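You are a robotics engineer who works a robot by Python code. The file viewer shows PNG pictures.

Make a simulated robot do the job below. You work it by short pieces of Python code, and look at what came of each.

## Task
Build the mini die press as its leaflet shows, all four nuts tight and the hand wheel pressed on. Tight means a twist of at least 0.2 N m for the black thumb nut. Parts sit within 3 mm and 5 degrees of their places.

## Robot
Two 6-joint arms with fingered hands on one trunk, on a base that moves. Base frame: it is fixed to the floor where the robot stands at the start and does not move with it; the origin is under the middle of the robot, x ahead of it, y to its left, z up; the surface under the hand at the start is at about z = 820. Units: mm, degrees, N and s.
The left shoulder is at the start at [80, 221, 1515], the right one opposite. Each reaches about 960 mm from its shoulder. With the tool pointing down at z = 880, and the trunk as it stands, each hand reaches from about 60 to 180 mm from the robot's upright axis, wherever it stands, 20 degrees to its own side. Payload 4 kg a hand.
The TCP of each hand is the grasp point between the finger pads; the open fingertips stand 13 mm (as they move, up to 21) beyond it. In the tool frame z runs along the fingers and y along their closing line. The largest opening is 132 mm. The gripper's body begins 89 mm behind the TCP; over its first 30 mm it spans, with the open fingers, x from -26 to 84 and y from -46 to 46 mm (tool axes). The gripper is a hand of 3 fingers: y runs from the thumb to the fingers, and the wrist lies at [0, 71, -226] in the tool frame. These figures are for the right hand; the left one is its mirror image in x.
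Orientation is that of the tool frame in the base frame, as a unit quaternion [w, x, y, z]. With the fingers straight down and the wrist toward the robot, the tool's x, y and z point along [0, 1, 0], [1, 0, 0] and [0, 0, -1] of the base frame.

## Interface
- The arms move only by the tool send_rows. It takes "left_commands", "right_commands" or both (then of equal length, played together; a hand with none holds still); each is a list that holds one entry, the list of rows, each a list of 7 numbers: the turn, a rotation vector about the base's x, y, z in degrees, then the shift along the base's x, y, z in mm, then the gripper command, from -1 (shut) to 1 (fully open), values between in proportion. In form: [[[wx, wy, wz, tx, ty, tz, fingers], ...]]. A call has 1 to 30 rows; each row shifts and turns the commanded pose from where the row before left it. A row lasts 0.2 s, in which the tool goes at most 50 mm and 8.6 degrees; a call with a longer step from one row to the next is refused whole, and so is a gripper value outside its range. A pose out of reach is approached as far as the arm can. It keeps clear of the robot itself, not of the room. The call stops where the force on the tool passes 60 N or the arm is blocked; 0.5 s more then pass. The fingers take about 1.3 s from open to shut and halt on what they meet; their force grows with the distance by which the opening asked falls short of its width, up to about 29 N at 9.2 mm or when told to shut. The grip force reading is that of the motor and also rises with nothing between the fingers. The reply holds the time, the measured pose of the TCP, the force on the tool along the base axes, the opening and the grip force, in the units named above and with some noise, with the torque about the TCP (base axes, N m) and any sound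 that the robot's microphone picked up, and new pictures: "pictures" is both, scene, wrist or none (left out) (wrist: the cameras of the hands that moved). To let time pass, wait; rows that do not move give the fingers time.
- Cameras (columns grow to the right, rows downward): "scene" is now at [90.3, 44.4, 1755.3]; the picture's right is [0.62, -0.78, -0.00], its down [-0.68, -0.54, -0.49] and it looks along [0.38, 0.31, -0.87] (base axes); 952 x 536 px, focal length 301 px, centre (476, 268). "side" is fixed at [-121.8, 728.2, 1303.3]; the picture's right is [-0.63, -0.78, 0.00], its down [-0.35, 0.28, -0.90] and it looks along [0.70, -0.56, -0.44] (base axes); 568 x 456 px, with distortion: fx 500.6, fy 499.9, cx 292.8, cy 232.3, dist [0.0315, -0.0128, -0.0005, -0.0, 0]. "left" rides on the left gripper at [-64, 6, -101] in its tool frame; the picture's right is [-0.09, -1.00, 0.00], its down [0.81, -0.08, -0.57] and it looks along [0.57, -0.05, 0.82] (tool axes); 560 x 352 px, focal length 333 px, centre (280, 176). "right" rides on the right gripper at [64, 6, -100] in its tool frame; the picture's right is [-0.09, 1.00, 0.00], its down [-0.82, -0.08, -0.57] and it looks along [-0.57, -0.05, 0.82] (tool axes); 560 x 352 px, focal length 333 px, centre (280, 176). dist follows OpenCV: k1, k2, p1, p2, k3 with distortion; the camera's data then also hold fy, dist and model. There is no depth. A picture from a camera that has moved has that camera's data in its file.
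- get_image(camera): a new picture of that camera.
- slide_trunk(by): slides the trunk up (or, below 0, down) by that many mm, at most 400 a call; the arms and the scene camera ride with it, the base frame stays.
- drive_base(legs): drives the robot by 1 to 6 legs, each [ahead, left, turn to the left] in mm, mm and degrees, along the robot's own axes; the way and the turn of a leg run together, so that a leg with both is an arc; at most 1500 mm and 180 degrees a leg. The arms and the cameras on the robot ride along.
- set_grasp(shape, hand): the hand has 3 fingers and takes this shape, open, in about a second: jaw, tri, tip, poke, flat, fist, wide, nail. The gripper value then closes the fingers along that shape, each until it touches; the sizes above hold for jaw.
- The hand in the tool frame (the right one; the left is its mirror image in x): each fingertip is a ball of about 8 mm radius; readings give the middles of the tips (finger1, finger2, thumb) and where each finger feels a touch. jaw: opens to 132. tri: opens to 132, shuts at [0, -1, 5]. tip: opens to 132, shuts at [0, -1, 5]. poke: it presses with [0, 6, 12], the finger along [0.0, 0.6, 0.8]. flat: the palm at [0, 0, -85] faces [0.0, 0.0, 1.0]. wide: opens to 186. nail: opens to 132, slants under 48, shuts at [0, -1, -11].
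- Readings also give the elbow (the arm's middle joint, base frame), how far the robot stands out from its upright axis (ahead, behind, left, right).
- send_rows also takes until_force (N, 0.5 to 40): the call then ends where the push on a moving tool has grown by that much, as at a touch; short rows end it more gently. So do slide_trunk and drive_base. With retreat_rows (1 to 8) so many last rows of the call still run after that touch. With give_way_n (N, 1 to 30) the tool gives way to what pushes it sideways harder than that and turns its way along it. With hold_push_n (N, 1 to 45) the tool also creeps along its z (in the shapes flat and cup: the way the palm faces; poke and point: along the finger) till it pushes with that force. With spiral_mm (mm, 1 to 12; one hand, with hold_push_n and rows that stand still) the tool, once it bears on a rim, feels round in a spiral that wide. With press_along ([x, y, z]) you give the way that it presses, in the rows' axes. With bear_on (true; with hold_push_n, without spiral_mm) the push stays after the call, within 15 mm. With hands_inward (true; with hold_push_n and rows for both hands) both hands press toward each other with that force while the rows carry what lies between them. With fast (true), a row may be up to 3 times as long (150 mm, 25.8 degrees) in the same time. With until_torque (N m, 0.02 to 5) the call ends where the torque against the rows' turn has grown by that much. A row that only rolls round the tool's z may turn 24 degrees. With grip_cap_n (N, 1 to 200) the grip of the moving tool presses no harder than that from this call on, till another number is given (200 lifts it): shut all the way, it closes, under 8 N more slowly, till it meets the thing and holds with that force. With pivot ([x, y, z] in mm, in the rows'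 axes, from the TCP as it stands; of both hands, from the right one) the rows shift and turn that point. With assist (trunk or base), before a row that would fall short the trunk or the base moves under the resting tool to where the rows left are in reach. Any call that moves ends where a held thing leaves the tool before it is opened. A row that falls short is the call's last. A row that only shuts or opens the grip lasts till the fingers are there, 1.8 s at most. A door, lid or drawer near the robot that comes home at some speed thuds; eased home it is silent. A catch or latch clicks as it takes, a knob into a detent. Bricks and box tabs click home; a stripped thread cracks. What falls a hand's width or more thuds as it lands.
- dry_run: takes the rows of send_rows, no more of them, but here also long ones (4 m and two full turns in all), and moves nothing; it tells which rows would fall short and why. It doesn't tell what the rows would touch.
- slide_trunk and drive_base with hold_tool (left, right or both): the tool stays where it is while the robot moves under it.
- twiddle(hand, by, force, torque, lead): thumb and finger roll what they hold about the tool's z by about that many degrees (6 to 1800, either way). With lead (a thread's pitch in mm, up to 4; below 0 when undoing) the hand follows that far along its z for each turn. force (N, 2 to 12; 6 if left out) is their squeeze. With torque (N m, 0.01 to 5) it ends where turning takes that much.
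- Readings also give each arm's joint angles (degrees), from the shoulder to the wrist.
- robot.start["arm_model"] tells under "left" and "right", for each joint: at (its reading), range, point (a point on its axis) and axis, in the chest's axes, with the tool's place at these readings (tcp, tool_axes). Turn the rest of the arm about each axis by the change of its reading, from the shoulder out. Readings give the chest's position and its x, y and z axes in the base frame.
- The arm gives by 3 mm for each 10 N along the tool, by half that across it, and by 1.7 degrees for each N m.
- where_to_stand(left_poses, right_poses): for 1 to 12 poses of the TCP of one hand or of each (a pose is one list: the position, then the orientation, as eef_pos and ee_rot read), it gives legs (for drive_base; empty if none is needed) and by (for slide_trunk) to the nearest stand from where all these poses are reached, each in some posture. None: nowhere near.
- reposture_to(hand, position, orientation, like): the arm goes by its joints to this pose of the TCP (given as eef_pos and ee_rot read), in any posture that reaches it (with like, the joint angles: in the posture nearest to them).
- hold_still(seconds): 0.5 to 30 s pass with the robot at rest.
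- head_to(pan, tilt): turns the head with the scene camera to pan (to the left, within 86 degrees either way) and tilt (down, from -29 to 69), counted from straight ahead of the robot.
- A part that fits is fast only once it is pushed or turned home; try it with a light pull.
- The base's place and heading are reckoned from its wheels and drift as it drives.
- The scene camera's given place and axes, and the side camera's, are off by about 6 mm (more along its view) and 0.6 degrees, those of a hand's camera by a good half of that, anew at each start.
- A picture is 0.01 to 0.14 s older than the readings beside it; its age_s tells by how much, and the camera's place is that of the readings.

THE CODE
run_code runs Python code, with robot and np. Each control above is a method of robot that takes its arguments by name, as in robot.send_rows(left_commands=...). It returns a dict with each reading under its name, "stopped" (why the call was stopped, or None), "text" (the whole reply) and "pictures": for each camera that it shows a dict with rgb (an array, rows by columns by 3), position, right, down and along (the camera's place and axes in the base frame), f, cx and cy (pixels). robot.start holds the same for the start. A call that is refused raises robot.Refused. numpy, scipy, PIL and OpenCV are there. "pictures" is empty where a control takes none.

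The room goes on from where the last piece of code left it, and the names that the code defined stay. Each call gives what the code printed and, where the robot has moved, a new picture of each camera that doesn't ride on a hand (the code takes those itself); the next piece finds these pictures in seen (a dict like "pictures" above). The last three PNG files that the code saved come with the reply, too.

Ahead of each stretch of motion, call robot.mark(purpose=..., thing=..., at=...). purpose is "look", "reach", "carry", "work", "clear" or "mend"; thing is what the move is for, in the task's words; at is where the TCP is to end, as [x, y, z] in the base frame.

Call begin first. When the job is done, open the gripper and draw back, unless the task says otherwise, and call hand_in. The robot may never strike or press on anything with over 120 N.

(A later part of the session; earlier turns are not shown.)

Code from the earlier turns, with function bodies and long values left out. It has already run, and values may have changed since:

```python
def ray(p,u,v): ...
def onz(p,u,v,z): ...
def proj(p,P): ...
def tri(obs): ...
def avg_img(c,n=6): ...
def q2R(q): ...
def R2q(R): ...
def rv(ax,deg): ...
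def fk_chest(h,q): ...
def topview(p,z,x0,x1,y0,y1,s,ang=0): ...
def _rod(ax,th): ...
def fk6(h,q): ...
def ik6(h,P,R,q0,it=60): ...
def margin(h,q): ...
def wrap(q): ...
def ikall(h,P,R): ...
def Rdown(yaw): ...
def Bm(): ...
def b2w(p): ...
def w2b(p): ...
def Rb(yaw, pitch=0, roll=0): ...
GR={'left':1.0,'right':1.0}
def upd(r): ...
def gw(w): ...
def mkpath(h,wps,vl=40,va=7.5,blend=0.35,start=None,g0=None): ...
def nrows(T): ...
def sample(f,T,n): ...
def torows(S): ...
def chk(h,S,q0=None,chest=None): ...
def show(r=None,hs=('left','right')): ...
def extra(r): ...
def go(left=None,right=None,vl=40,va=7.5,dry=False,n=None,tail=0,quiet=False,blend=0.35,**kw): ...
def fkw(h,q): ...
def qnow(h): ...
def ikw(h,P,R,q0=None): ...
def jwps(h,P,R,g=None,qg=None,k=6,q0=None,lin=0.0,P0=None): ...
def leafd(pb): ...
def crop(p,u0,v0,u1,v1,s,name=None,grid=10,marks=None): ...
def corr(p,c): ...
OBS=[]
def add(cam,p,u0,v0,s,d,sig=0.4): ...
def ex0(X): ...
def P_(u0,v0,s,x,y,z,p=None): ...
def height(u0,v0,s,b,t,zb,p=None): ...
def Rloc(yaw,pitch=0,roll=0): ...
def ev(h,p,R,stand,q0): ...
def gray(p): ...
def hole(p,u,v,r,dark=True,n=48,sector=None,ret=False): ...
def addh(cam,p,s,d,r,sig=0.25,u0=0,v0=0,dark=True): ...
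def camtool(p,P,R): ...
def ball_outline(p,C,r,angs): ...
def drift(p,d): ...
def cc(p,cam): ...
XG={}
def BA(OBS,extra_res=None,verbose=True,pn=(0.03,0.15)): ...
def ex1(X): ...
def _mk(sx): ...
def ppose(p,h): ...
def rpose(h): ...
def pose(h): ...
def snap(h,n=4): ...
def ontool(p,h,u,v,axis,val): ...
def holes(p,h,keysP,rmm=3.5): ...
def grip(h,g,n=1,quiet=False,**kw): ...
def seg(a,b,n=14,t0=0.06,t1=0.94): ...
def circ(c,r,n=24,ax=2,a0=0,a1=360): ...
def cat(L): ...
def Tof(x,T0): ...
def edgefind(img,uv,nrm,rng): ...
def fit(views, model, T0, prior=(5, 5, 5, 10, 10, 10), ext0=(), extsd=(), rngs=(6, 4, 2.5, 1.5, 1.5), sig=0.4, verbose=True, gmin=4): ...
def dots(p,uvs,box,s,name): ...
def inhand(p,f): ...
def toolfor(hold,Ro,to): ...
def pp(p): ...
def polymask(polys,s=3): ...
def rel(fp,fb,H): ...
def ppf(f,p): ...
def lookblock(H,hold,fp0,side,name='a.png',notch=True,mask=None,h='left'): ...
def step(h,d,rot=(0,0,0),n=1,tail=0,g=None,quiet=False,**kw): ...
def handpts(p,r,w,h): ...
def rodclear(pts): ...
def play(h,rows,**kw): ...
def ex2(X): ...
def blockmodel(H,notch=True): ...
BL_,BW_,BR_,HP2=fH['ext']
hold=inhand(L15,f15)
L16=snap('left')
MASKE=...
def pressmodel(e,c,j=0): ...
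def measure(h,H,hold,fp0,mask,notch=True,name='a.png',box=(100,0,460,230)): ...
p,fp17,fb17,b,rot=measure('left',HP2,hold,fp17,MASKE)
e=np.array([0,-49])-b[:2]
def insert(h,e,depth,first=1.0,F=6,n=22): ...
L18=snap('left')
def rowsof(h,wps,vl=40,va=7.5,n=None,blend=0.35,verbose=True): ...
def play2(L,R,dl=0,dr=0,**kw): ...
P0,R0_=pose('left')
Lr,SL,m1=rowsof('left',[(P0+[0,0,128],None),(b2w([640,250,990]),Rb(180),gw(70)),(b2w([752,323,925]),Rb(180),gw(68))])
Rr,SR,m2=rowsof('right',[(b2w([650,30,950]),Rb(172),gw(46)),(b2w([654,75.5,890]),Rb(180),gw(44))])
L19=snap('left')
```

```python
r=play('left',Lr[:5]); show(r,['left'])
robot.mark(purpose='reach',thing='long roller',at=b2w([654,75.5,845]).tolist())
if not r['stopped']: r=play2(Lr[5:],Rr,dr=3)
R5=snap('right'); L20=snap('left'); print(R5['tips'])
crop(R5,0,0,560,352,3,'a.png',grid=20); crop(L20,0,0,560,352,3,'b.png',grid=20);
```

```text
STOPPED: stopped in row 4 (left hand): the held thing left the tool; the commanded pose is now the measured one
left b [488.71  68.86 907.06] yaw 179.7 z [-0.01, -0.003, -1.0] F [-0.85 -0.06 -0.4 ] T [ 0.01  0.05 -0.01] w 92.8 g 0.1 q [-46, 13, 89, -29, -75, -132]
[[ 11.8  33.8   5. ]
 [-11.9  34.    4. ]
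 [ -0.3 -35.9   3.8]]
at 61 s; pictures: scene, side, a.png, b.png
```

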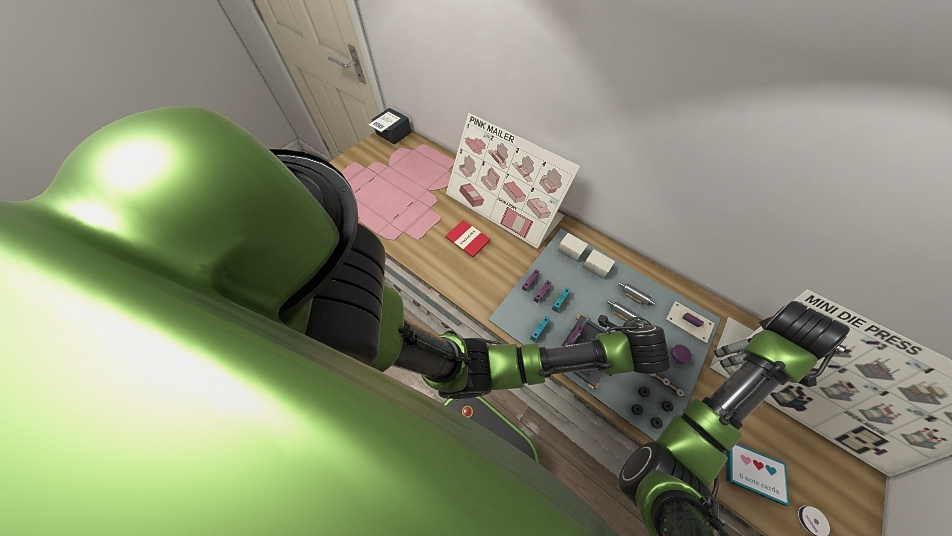

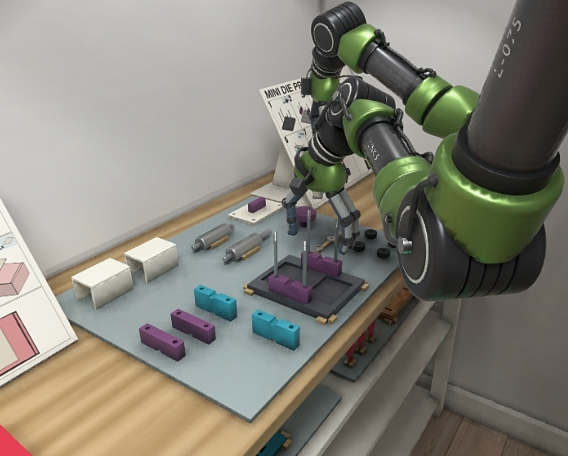

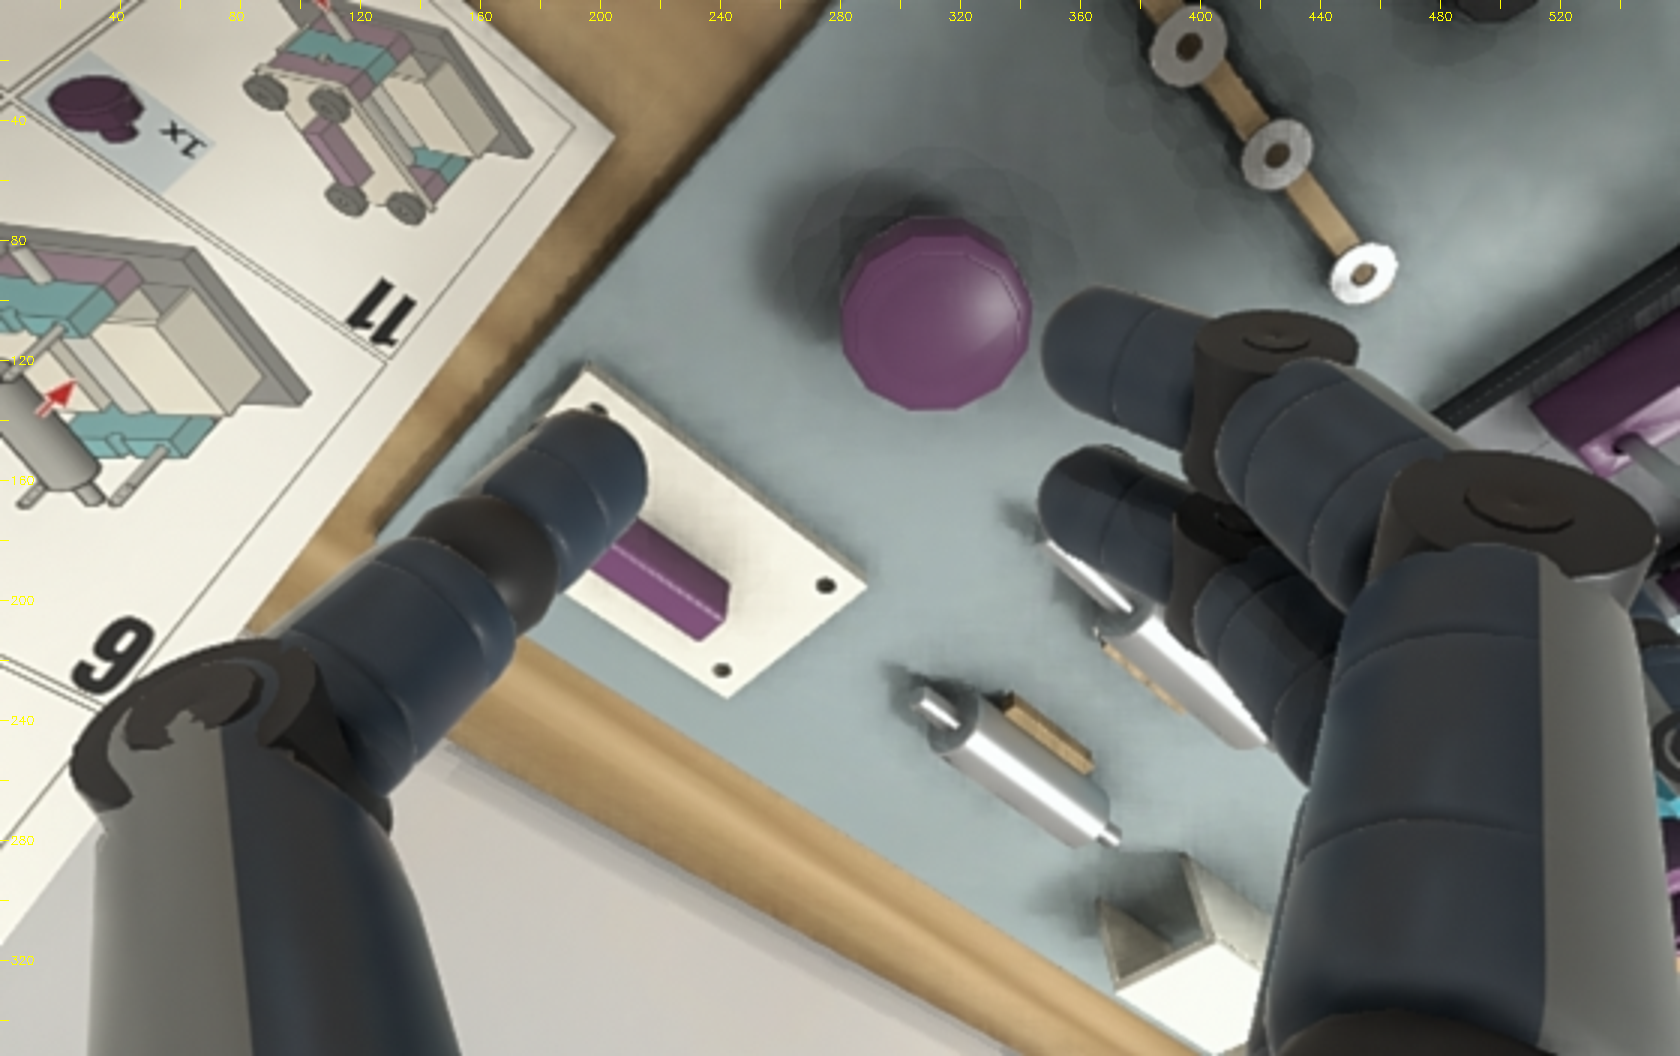

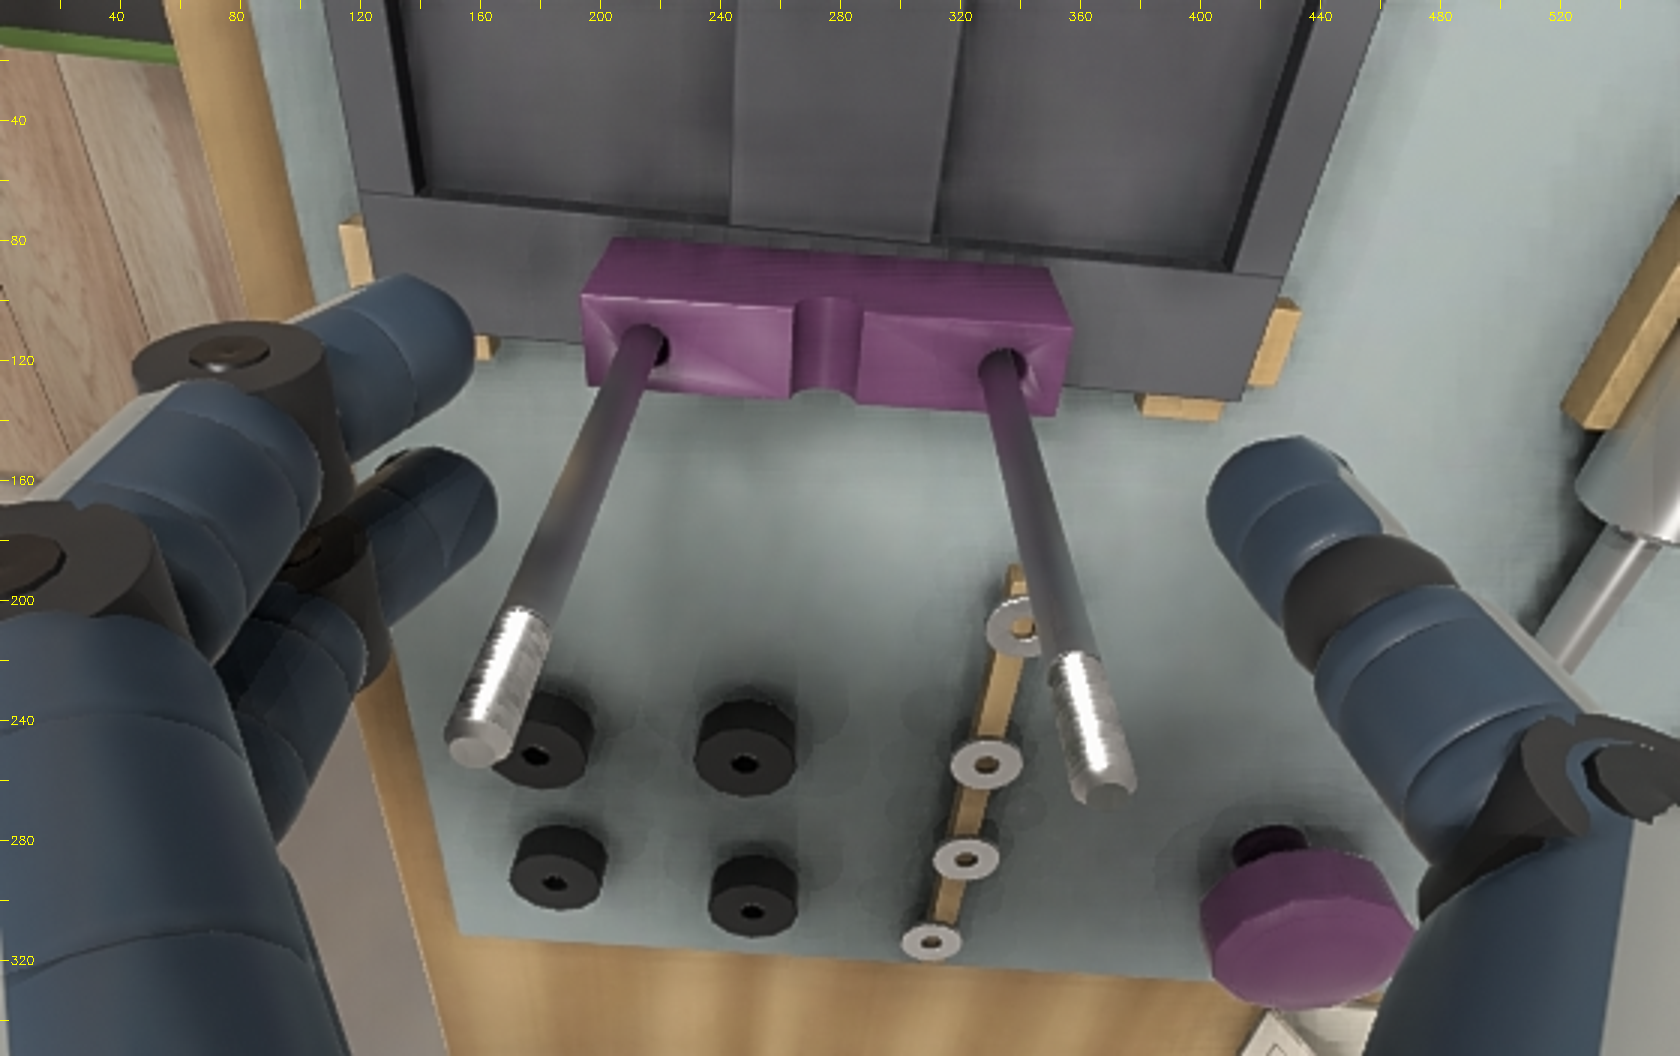

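```python
L20b=L20
P0,R0_=pose('left')
Lr,SL,m1=rowsof('left',[(P0+[0,0,88],None),(b2w([640,250,990]),Rb(180),gw(70)),(b2w([752,323,925]),Rb(180),gw(68))])
print([round(rodclear(handpts(p,r,(g+1)*66,'left'))) for p,r,g in SL])
robot.mark(purpose='reach',thing='long roller',at=b2w([654,75.5,845]).tolist())
r=play2(Lr,Rr,dr=7)
R5=snap('right'); L20=snap('left'); print(R5['tips'])
crop(R5,0,0,560,352,3,'a.png',grid=20); crop(L20,0,0,560,352,3,'b.png',grid=20);
```

```text
left 14 min margin 3 q [  -8.   34.   60.   -7.  -54. -169.]
[8, 8, 8, 22, 33, 34, 24, 36, 65, 95, 124, 155, 186, 210, 219]
left b [752.65 325.88 923.44] yaw -179.9 z [0.001, -0.002, -1.0] F [-0.46 -0.49  0.1 ] T [ 0.   -0.03  0.  ] w 68.4 g 0.2 q [-8, 34, 60, -7, -54, -170]
right b [652.58  75.57 890.84] yaw 179.9 z [0.003, 0.002, -1.0] F [-0.5  -0.27  0.3 ] T [-0.    0.02  0.01] w 43.5 g 0.0 q [-13, 18, 80, -9, -59, -166]
  | left joints allow a turn about the tool's z of: [0.0, -70.0]
  | right joints allow a turn about the tool's z of: [340.0, 0.0]
[[ 12.   30.3   6.3]
 [-11.8  30.6   6.2]
 [ -0.2 -30.8   3.8]]
at 65 s; pictures: scene, side, a.png, b.png
```

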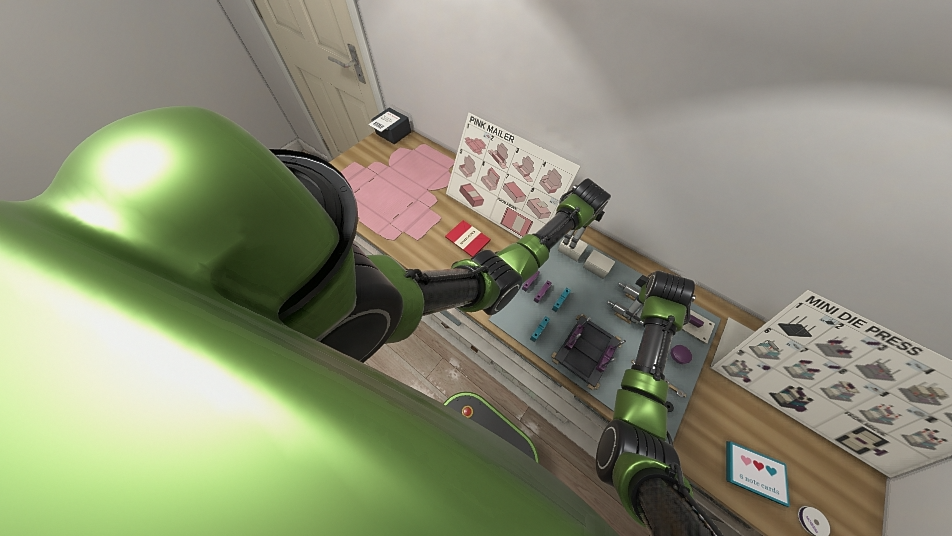

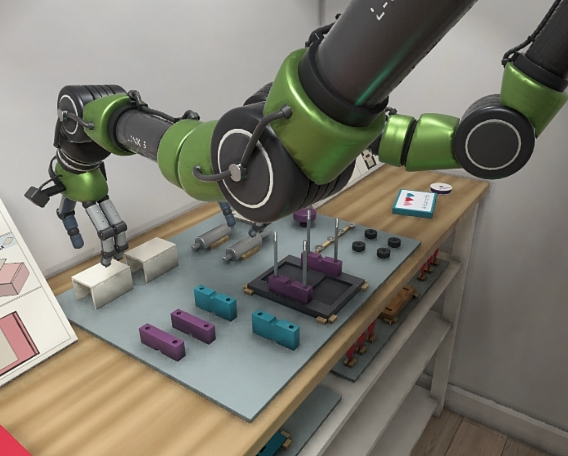

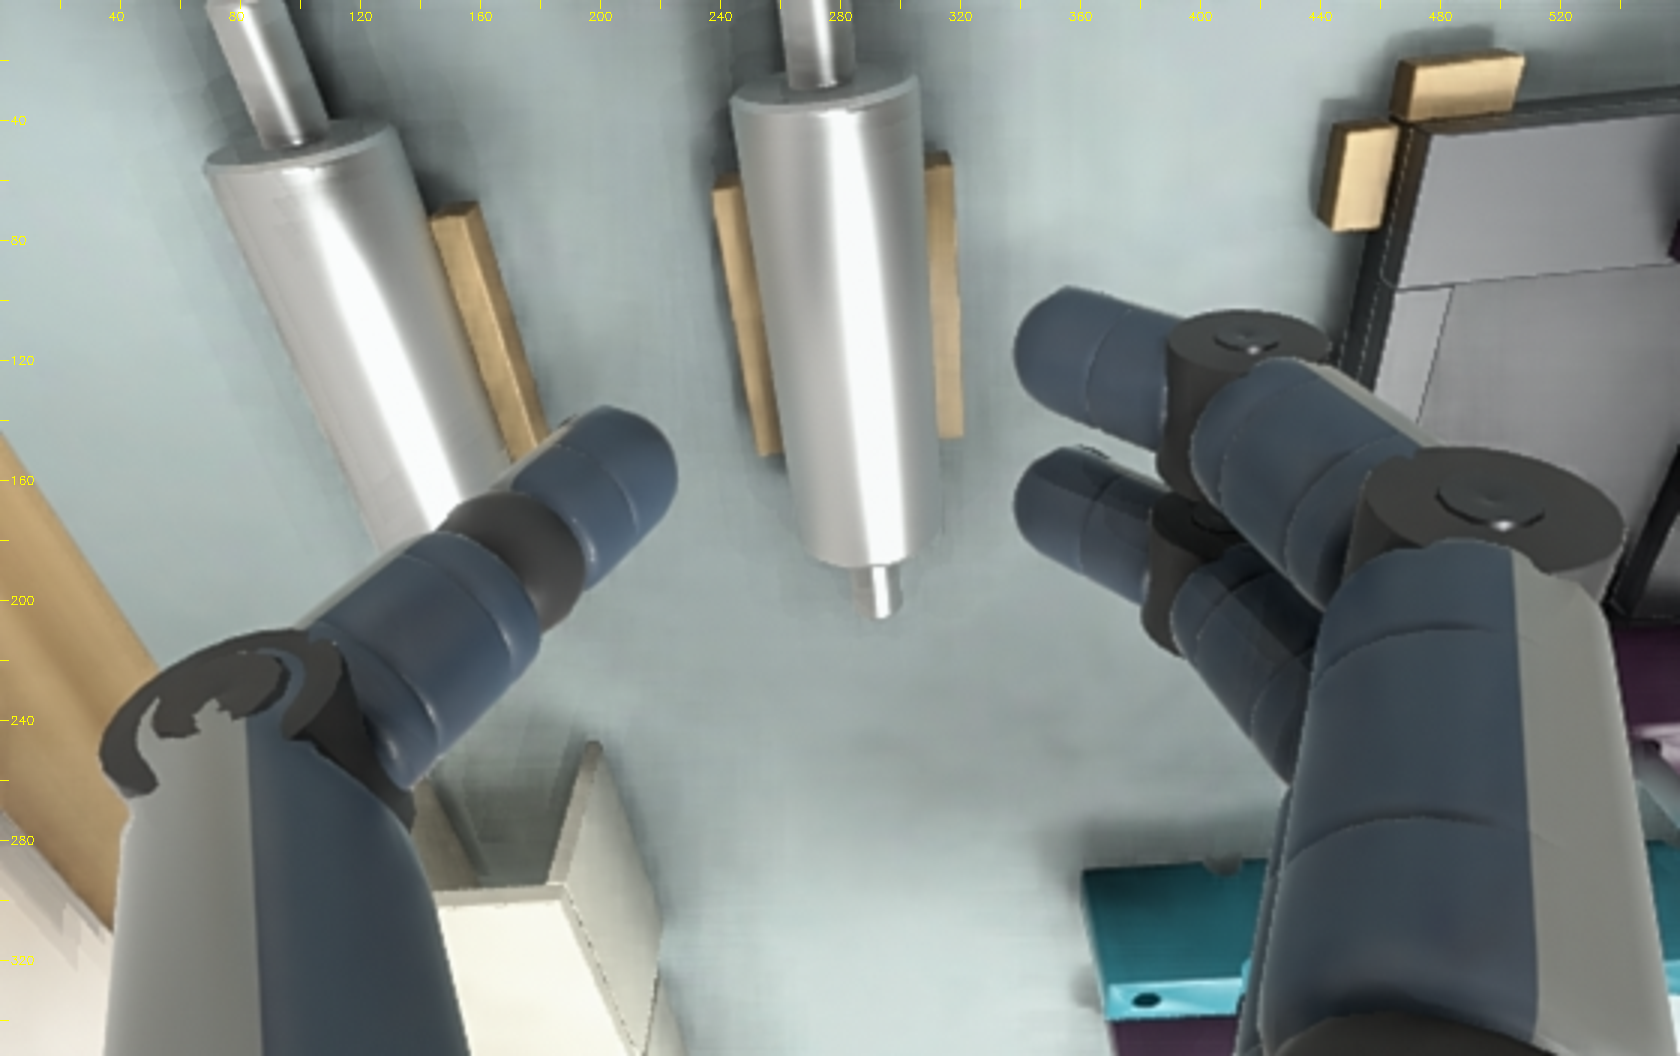

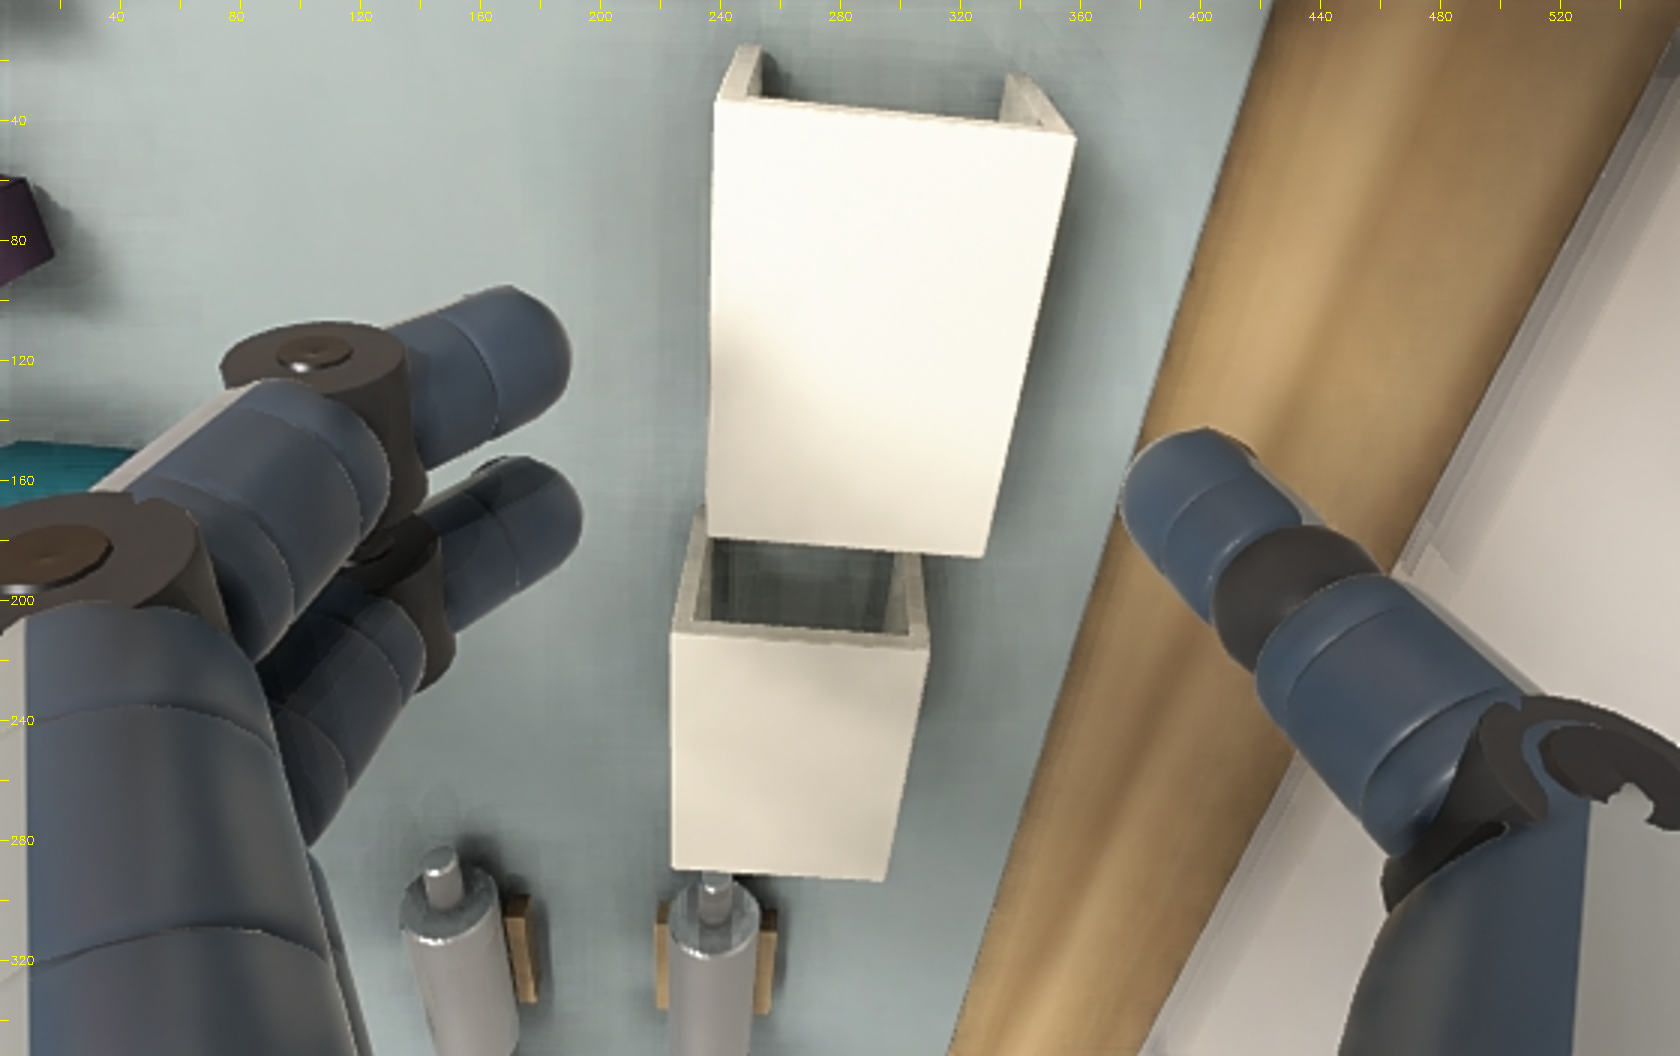

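```python
add('right',R5,0,0,3,dict(T2tFR=(563,898),T2bFR=(584,742),bpBR=(1432,130),pB0=(1452,286),t2B=(1146,999)),0.5)
add('left',L20,0,0,3,dict(T2tFR=(671,868),T2tBR=(884,881)),0.4)
add('left',L16,140,0,5,dict(bpBR=(1222,409),pB0=(1203,235),bpFR=(131,312),pF0=(185,134),pF1=(572,172),pB1=(826,199)),0.35)
add('left',L20b,0,0,3,dict(bpBR=(1241,400),pB0=(1232,272),pF0=(416,195),pF1=(729,225),pB1=(932,243),rtFR=(474,753),rtBR=(1106,796),mFR=(461,933),w1=(1023,626),w2=(987,764),w3=(966,859),w4=(931,942),nFL=(536,755),nBL=(745,764),nFR=(555,883),nBR=(752,912)),0.4)
add('left',L16,0,0,3,dict(w3=(948,666),w4=(920,748),nFR=(607,687),nBR=(770,715),tpFL=(1568,578),mFR=(523,750)),0.4)
OBS[:]=[o for o in OBS if not(o[2]=='T2bFR')]
def ex3(X): return np.r_[ex2(X),(X['bpBR'][2]-X['bpFR'][2])/0.1,(X['pB0'][2]-X['bpFR'][2])/0.1]
X=BA(OBS,ex3,pn=(0.12,0.6)); Xb={k:w2b(v) for k,v in XG.items()}
for k in ['rtFL','rtBR','rbFR','mFR','w1','w2','w3','w4','nBL','nBR','nFL','nFR','tpFL','T2tBR','T2tFR']: print(k,Xb[k])
def cylsil(c,r,y0,y1,n=14):
    d=np.hypot(c[0],c[2]); a0=np.arctan2(c[2],c[0]); da=np.arccos(r/d)
    return [seg([r*np.cos(a0+s*da),y0,r*np.sin(a0+s*da)],[r*np.cos(a0+s*da),y1,r*np.sin(a0+s*da)],n) for s in(-1,1)]
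def arcy(c,r,y,half=75,n=12):
    a0=np.degrees(np.arctan2(c[0],c[2])); return circ([0,y,0],r,n,1,a0-half,a0+half+2*half/(n-1))
def rollermodel(long):
    def m(e,c,j=0):
        r,hl,rs,sl=e if len(e) else RM; far=1 if c[1]<0 else -1
        E=cylsil(c,r,-hl,hl,20)+[arcy(c,r,far*(hl-0.3)),arcy(c,r-0.5,-far*hl,70)]
        ln={1:sl,-1:sl+(25 if long else 0)}
        E+=cylsil(c,rs,-far*(hl+2),-far*(hl+ln[-far]),8)+[arcy(c,rs,-far*hl,60,6),arcy(c,rs,far*(hl+ln[far]),60,6)]
        return cat(E)
    return m
RM=(14,38,5,20)
fr=fit([cc(R5,'right'),cc(L16,'left')],rollermodel(True),(Bm(),b2w([654,75.5,841])),prior=(0.2,0.01,1,3,3,2),ext0=RM,extsd=(1,2,0.5,2),rngs=(6,4,2.5,1.5))
print(w2b(fr['t']))
dots(R5,fr['uv'][:1],(200,0,360,220),4,'a.png'); dots(L16,fr['uv'][1:],(440,0,560,180),4,'b.png')
```

```text
side [-0.22  0.19  0.33 -0.76  0.51 -0.82] sd [0.09 0.11 0.1  1.99 1.81 1.59]
scene [ 0.43  0.18 -0.02  4.04 -1.76 -7.19] sd [0.18 0.16 0.13 2.44 2.82 2.39]
left [-0.12 -0.05 -0.07 -1.87 -1.1  -1.33] sd [0.08 0.08 0.08 0.39 0.92 1.18]
right [-0.02 -0.29  0.1  -0.32  1.59 -8.4 ] sd [0.15 0.14 0.1  0.86 1.13 1.17]
drift {0: array([ 0.9 , -3.93, -0.2 ])}
rms 0.5183805409461487 [(('right', 'pB0'), [0.9, -2.5]), (('left', 'pB0'), [2.2, -0.5])]
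rtFL [455.17 164.95 951.64]
rtBR [511.23  66.98 951.66]
rbFR [455.29  66.92 842.18]
mFR [ 384.62 -163.68  826.98]
w1 [534.29  -9.51 838.29]
w2 [533.83 -55.68 838.32]
w3 [534.89 -94.29 838.33]
w4 [ 530.97 -134.68  838.32]
nBL [473.01 -57.53 842.38]
nBR [ 477.08 -119.31  842.39]
nFL [421.17 -60.   842.36]
nFR [ 421.96 -111.74  842.38]
tpFL [721.87 -39.88 836.53]
T2tBR [774.68 183.45 874.18]
T2tFR [723.09 183.16 874.11]
fit n 129 med 0.22 inl 0.87 x [ 0.01  0.    0.14 -1.66  0.82  4.06 13.66 39.09  5.   18.33] sd [0.14 0.01 0.09 0.04 0.09 0.12 0.04 0.1  0.1  0.24]
[652.34  76.32 845.06]
at 65 s; pictures: a.png, b.png
```

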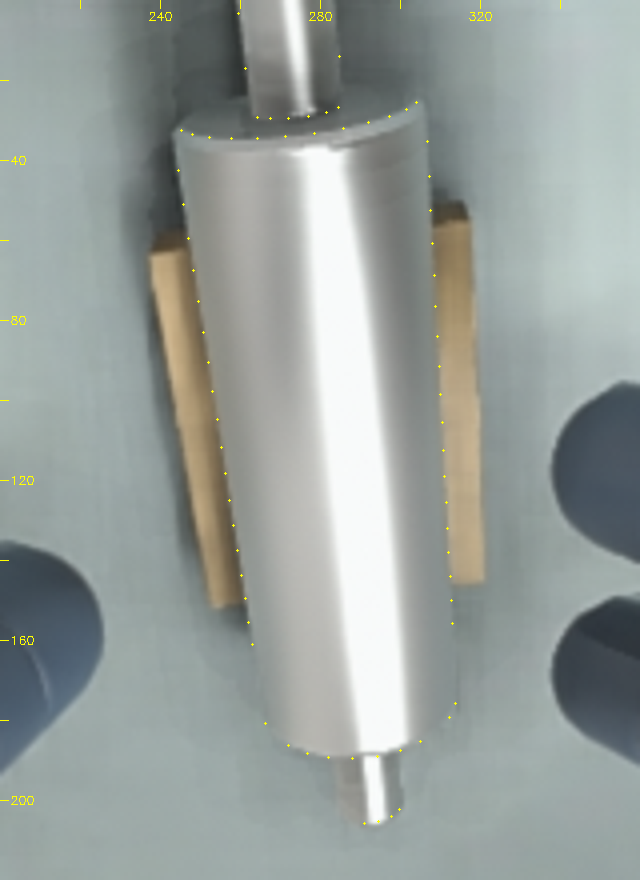

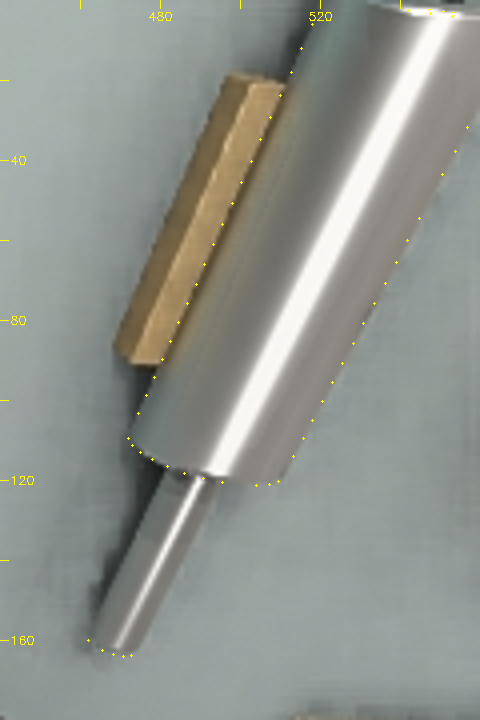

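```python
for h,p,n,box in (('left',L20,'a.png',(130,80,440,220)),('right',R5,'b.png',(150,80,420,220))):
    pc=cc(p,h); crop(p,*box,5,n,marks=[ball_outline(pc,p['P']+p['R']@t,8,np.arange(0,361,10)) for t in p['tips']])
fr1=fit([cc(R5,'right')],rollermodel(True),(fr['R'],fr['t']),prior=(0.1,0.01,1,3,3,3),ext0=(14,39.5,5,19),extsd=(0.02,2,0.5,2),rngs=(3,2.5,1.5)); print(w2b(fr1['t']))
fr2=fit([cc(L16,'left')],rollermodel(True),(fr['R'],fr['t']),prior=(0.1,0.01,1,3,3,3),ext0=(14,39.5,5,19),extsd=(0.02,2,0.5,2),rngs=(3,2.5,1.5)); print(w2b(fr2['t']))
```

```text
fit n 71 med 0.16 inl 0.94 x [ 0.01  0.   -0.01  0.14  1.46 -3.83 14.   39.84  5.13 19.43] sd [0.1  0.01 0.09 0.05 0.26 0.5  0.02 0.17 0.1  0.32]
[652.48  77.78 841.23]
fit n 56 med 0.13 inl 0.89 x [-0.    0.   -0.09  2.51 -0.22 -3.39 14.   39.8   5.04 19.21] sd [0.1  0.01 0.18 0.65 0.25 0.92 0.02 0.2  0.47 0.45]
[654.85  76.11 841.67]
at 65 s; pictures: a.png, b.png
```

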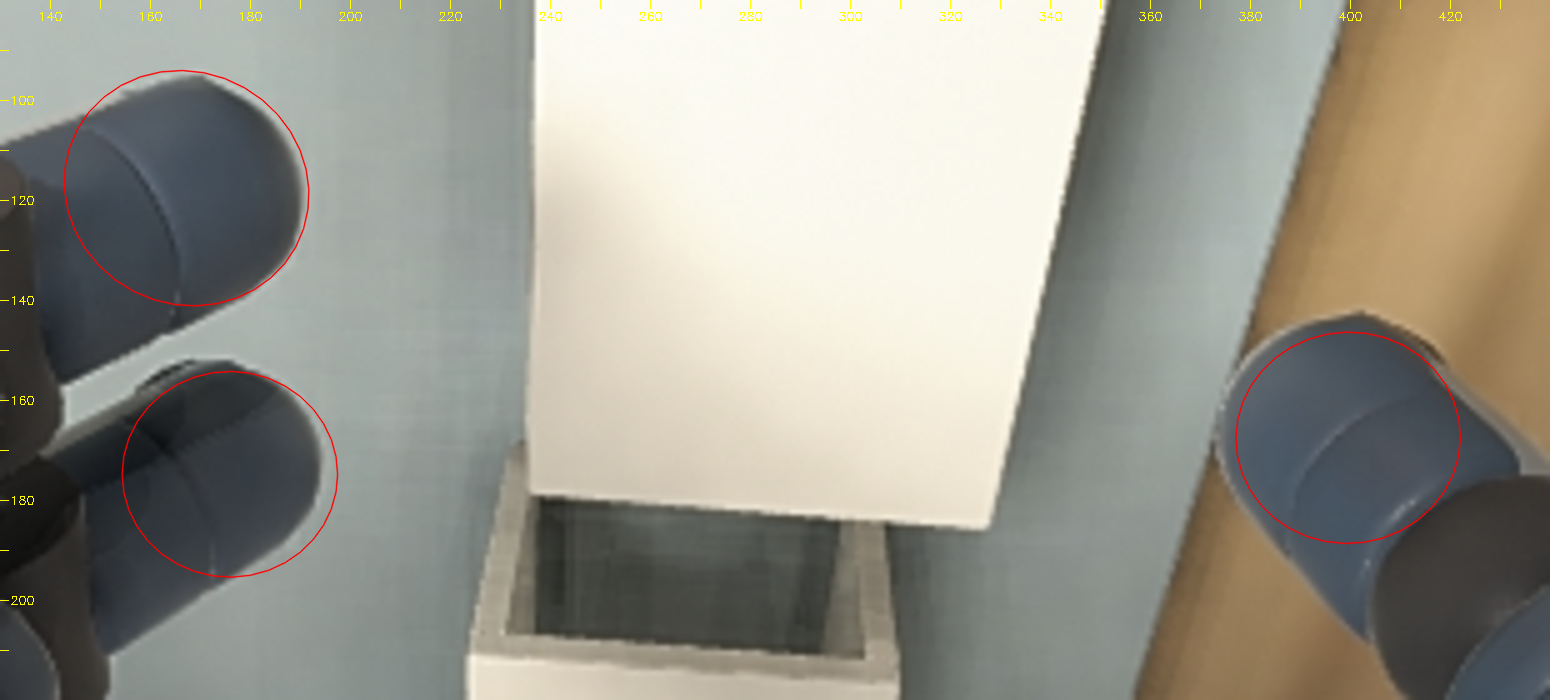

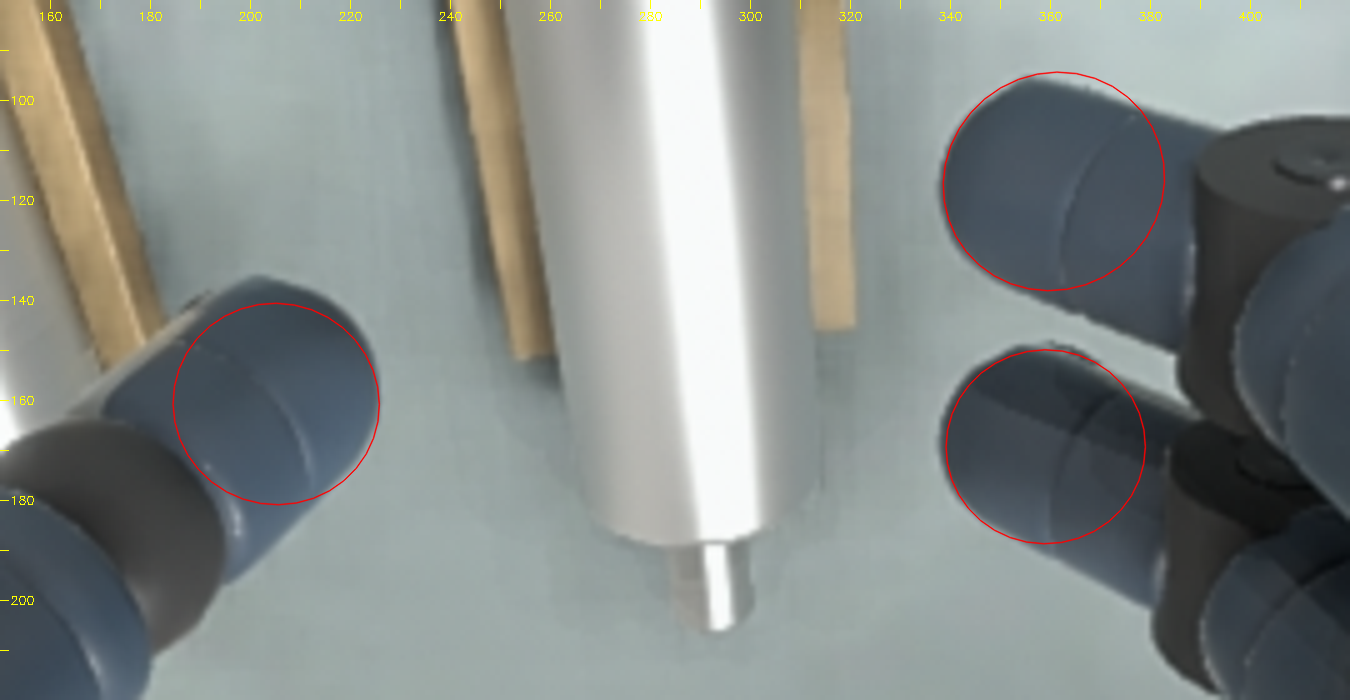

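```python
pcR=cc(R5,'right'); pcL=cc(L16,'left')
Pq,res=tri([(pcR,952/3,165/3),(pcL,440+133/4,365/4)]); print(w2b(Pq),res)
Pq2,res=tri([(pcR,963/3,436/3),(pcL,440+250/4,82/4)]); print(w2b(Pq2),res)
RM=(14,39.8,5.05,19.3)
go(right=[(b2w([653.3,77.3,847]),Rb(180.1),gw(42))],vl=18,tail=1)
R6=snap('right')
fr=fit([cc(R6,'right')],rollermodel(True),(fr1['R'],fr1['t']),prior=(0.3,0.01,1,3,3,2),rngs=(5,3,2.5,1.5)); print(w2b(fr['t']),inhand(R6,fr)[1],R6['tips'])
dots(R6,fr['uv'],(140,0,420,280),3,'a.png')
```

```text
[634.13  52.09 840.37] [array([ 0.02, -0.03]), array([ 0.02, -0.01])]
[633.78 101.41 838.86] [array([-0.14,  0.18]), array([-0.21,  0.1 ])]
right b [653.12  76.22 847.52] yaw -179.7 z [-0.005, 0.001, -1.0] F [ 0.38 -0.84 -0.2 ] T [-0.02 -0.02  0.01] w 41.8 g 0.1 q [-13, 18, 72, -10, -52, -164]
  | right joints allow a turn about the tool's z of: [110.0, 0.0]
fit n 70 med 0.18 inl 0.83 x [-1.03 -0.    0.01  0.31 -0.33 -0.2 ] sd [0.21 0.01 0.06 0.04 0.15 0.22]
[652.79  77.45 841.03] [-1.23  0.29  6.49] [[ 12.   30.3   6.3]
 [-11.8  30.6   6.2]
 [  0.2 -29.2   4.3]]
at 67 s; pictures: scene, side, a.png
```

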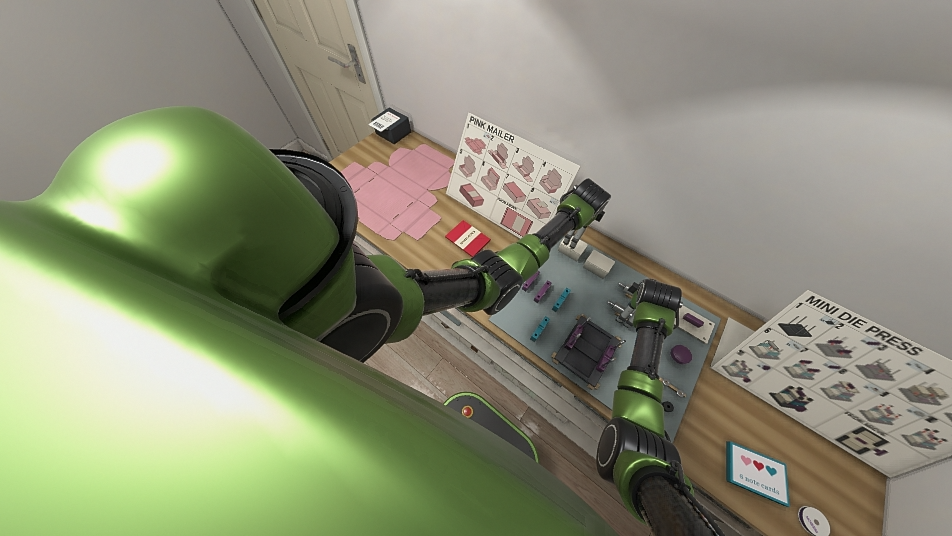

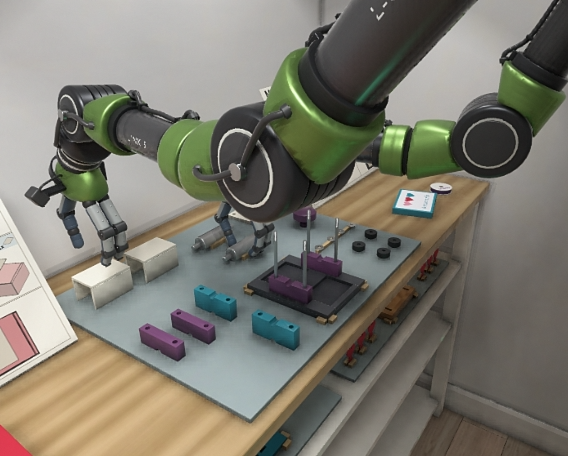

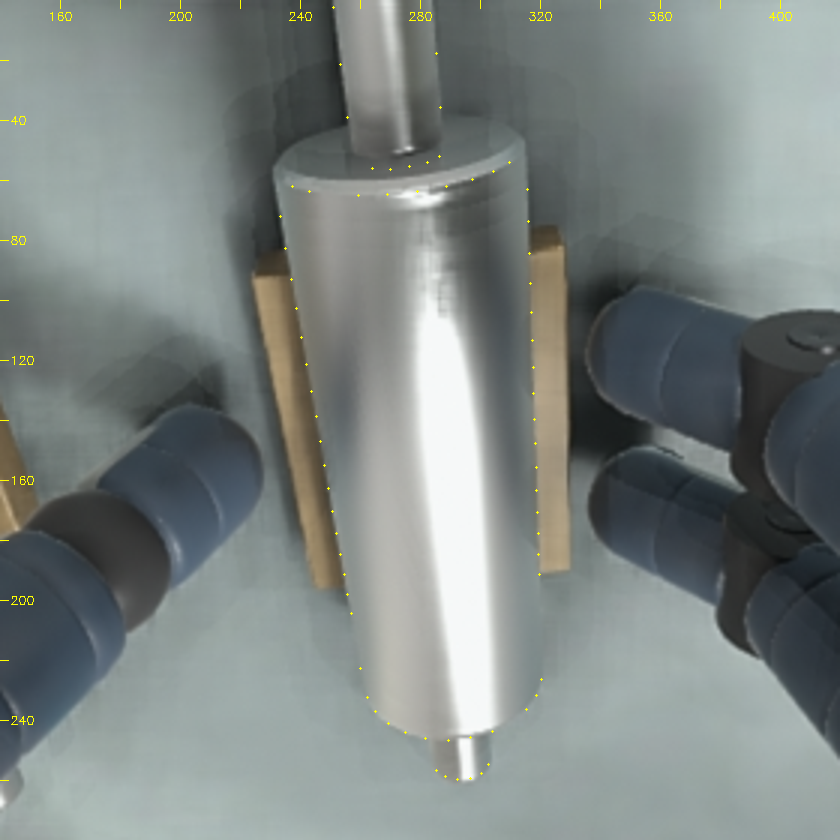

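```python
grip('right',-1,grip_cap_n=200)
robot.mark(purpose='carry',thing='long roller',at=pp([0,0,32]).tolist())
step('right',[0,0,30],n=3)
R7=snap('right'); h6=inhand(R6,fr)
fr7=fit([cc(R7,'right')],rollermodel(True),(R7['R']@h6[0],R7['P']+R7['R']@h6[1]),prior=(2,0.01,2,3,3,3),rngs=(6,4,2.5,1.5)); hold=inhand(R7,fr7); print(hold[1],hold[0][:,1],R7['tips'])
dots(R7,fr7['uv'],(140,0,420,280),3,'a.png')
```

```text
right b [653.03  77.38 849.48] yaw -179.7 z [-0.002, -0.0, -1.0] F [-0.97 -1.18  4.4 ] T [ 0.01  0.09 -0.02] w 28.5 g 8.9 q [-13, 18, 72, -10, -52, -165]
  | right_touch: [[12.2, 19.3, 10.5], [-12.2, 19.6, 11.0], [0.3, -14.9, 6.8]]
  | right joints allow a turn about the tool's z of: [110.0, 0.0]
[[12.4, 22.0, 4.5], [-12.2, 22.1, 3.7], [0.1, -20.7, 2.8]]
STOPPED: stopped in row 3 (right hand): the held thing left the tool; the commanded pose is now the measured one
right b [655.28  75.52 871.57] yaw -179.7 z [-0.003, 0.001, -1.0] F [ 0.94 -1.42 -1.  ] T [-0.02 -0.02 -0.01] w 6.3 g 0.0 q [-13, 18, 76, -9, -56, -166]
  | right joints allow a turn about the tool's z of: [130.0, 0.0]
  | stopped in row 3 (right hand): the held thing left the tool; the commanded pose is now the measured one
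fit n 36 med 0.61 inl 0.53 x [ 3.76  0.   -1.18  1.16  2.19 -6.88] sd [0.87 0.01 0.14 0.07 0.25 0.62]
[-3.28 -0.92 13.41] [-1.   -0.02 -0.05] [[ 12.9  11.8   4.8]
 [-12.   12.    4.7]
 [  0.  -12.6   4.7]]
at 69 s; pictures: scene, side, a.png
```

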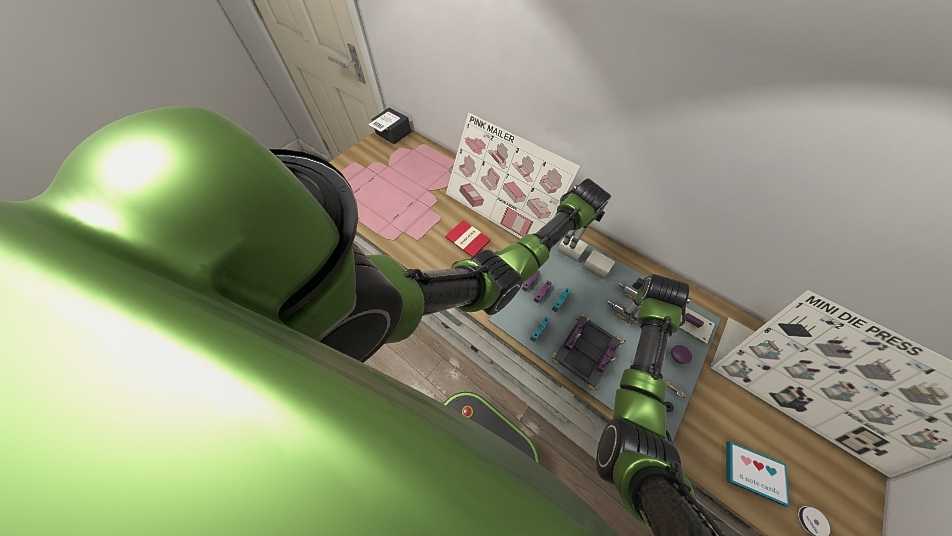

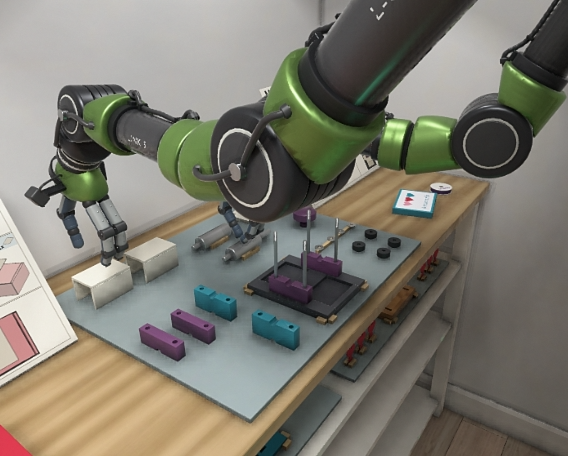

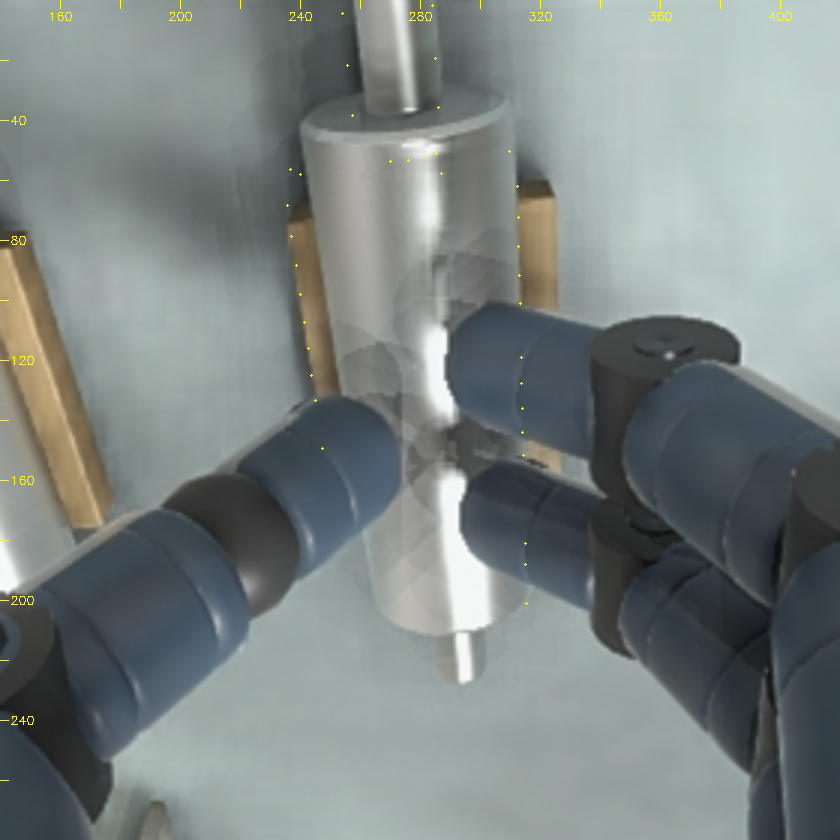

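```python
frc=fit([cc(R7,'right')],rollermodel(True),(fr['R'],fr['t']),prior=(0.1,0.01,1,3,3,2),rngs=(5,3,2.5,1.5)); print(w2b(frc['t']))
robot.mark(purpose='mend',thing='long roller',at=b2w([653.5,77,851.3]).tolist())
P0,R0_=pose('right')
go(right=[(P0+[0,0,-2],None,gw(40)),(b2w([653.5,77,851.3]),Rb(180.1,-2),gw(40))],n=7,tail=1)
R8=snap('right')
fr=fit([cc(R8,'right')],rollermodel(True),(frc['R'],frc['t']),prior=(0.1,0.01,1,3,3,2),rngs=(5,3,2.5,1.5)); print(w2b(fr['t']),inhand(R8,fr)[1],R8['tips'],w2b(rpose('right')[0]))
dots(R8,fr['uv'],(140,0,420,280),3,'a.png')
```

```text
fit n 70 med 0.22 inl 0.8 x [ 0.98 -0.   -0.17  1.85 -0.63  0.39] sd [0.25 0.01 0.08 0.05 0.17 0.33]
[654.64  76.83 841.43]
right b [652.82  79.54 852.92] yaw -179.8 z [-0.033, 0.002, -0.999] F [-0.59 -0.24 -0.6 ] T [-0.04  0.02  0.  ] w 39.6 g 0.1 q [-13, 19, 72, -9, -54, -165]
  | right joints allow a turn about the tool's z of: [110.0, 0.0]
fit n 67 med 0.2 inl 0.88 x [ 0.67  0.    0.18 -1.5   0.77  0.8 ] sd [0.23 0.01 0.07 0.03 0.14 0.24]
[653.15  77.61 842.23] [ 1.96 -0.68 10.67] [[ 12.2  27.8   5.2]
 [-12.5  28.    5.7]
 [  0.1 -29.    4.4]] [654.35  76.42 852.4 ]
at 71 s; pictures: scene, side, a.png
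```

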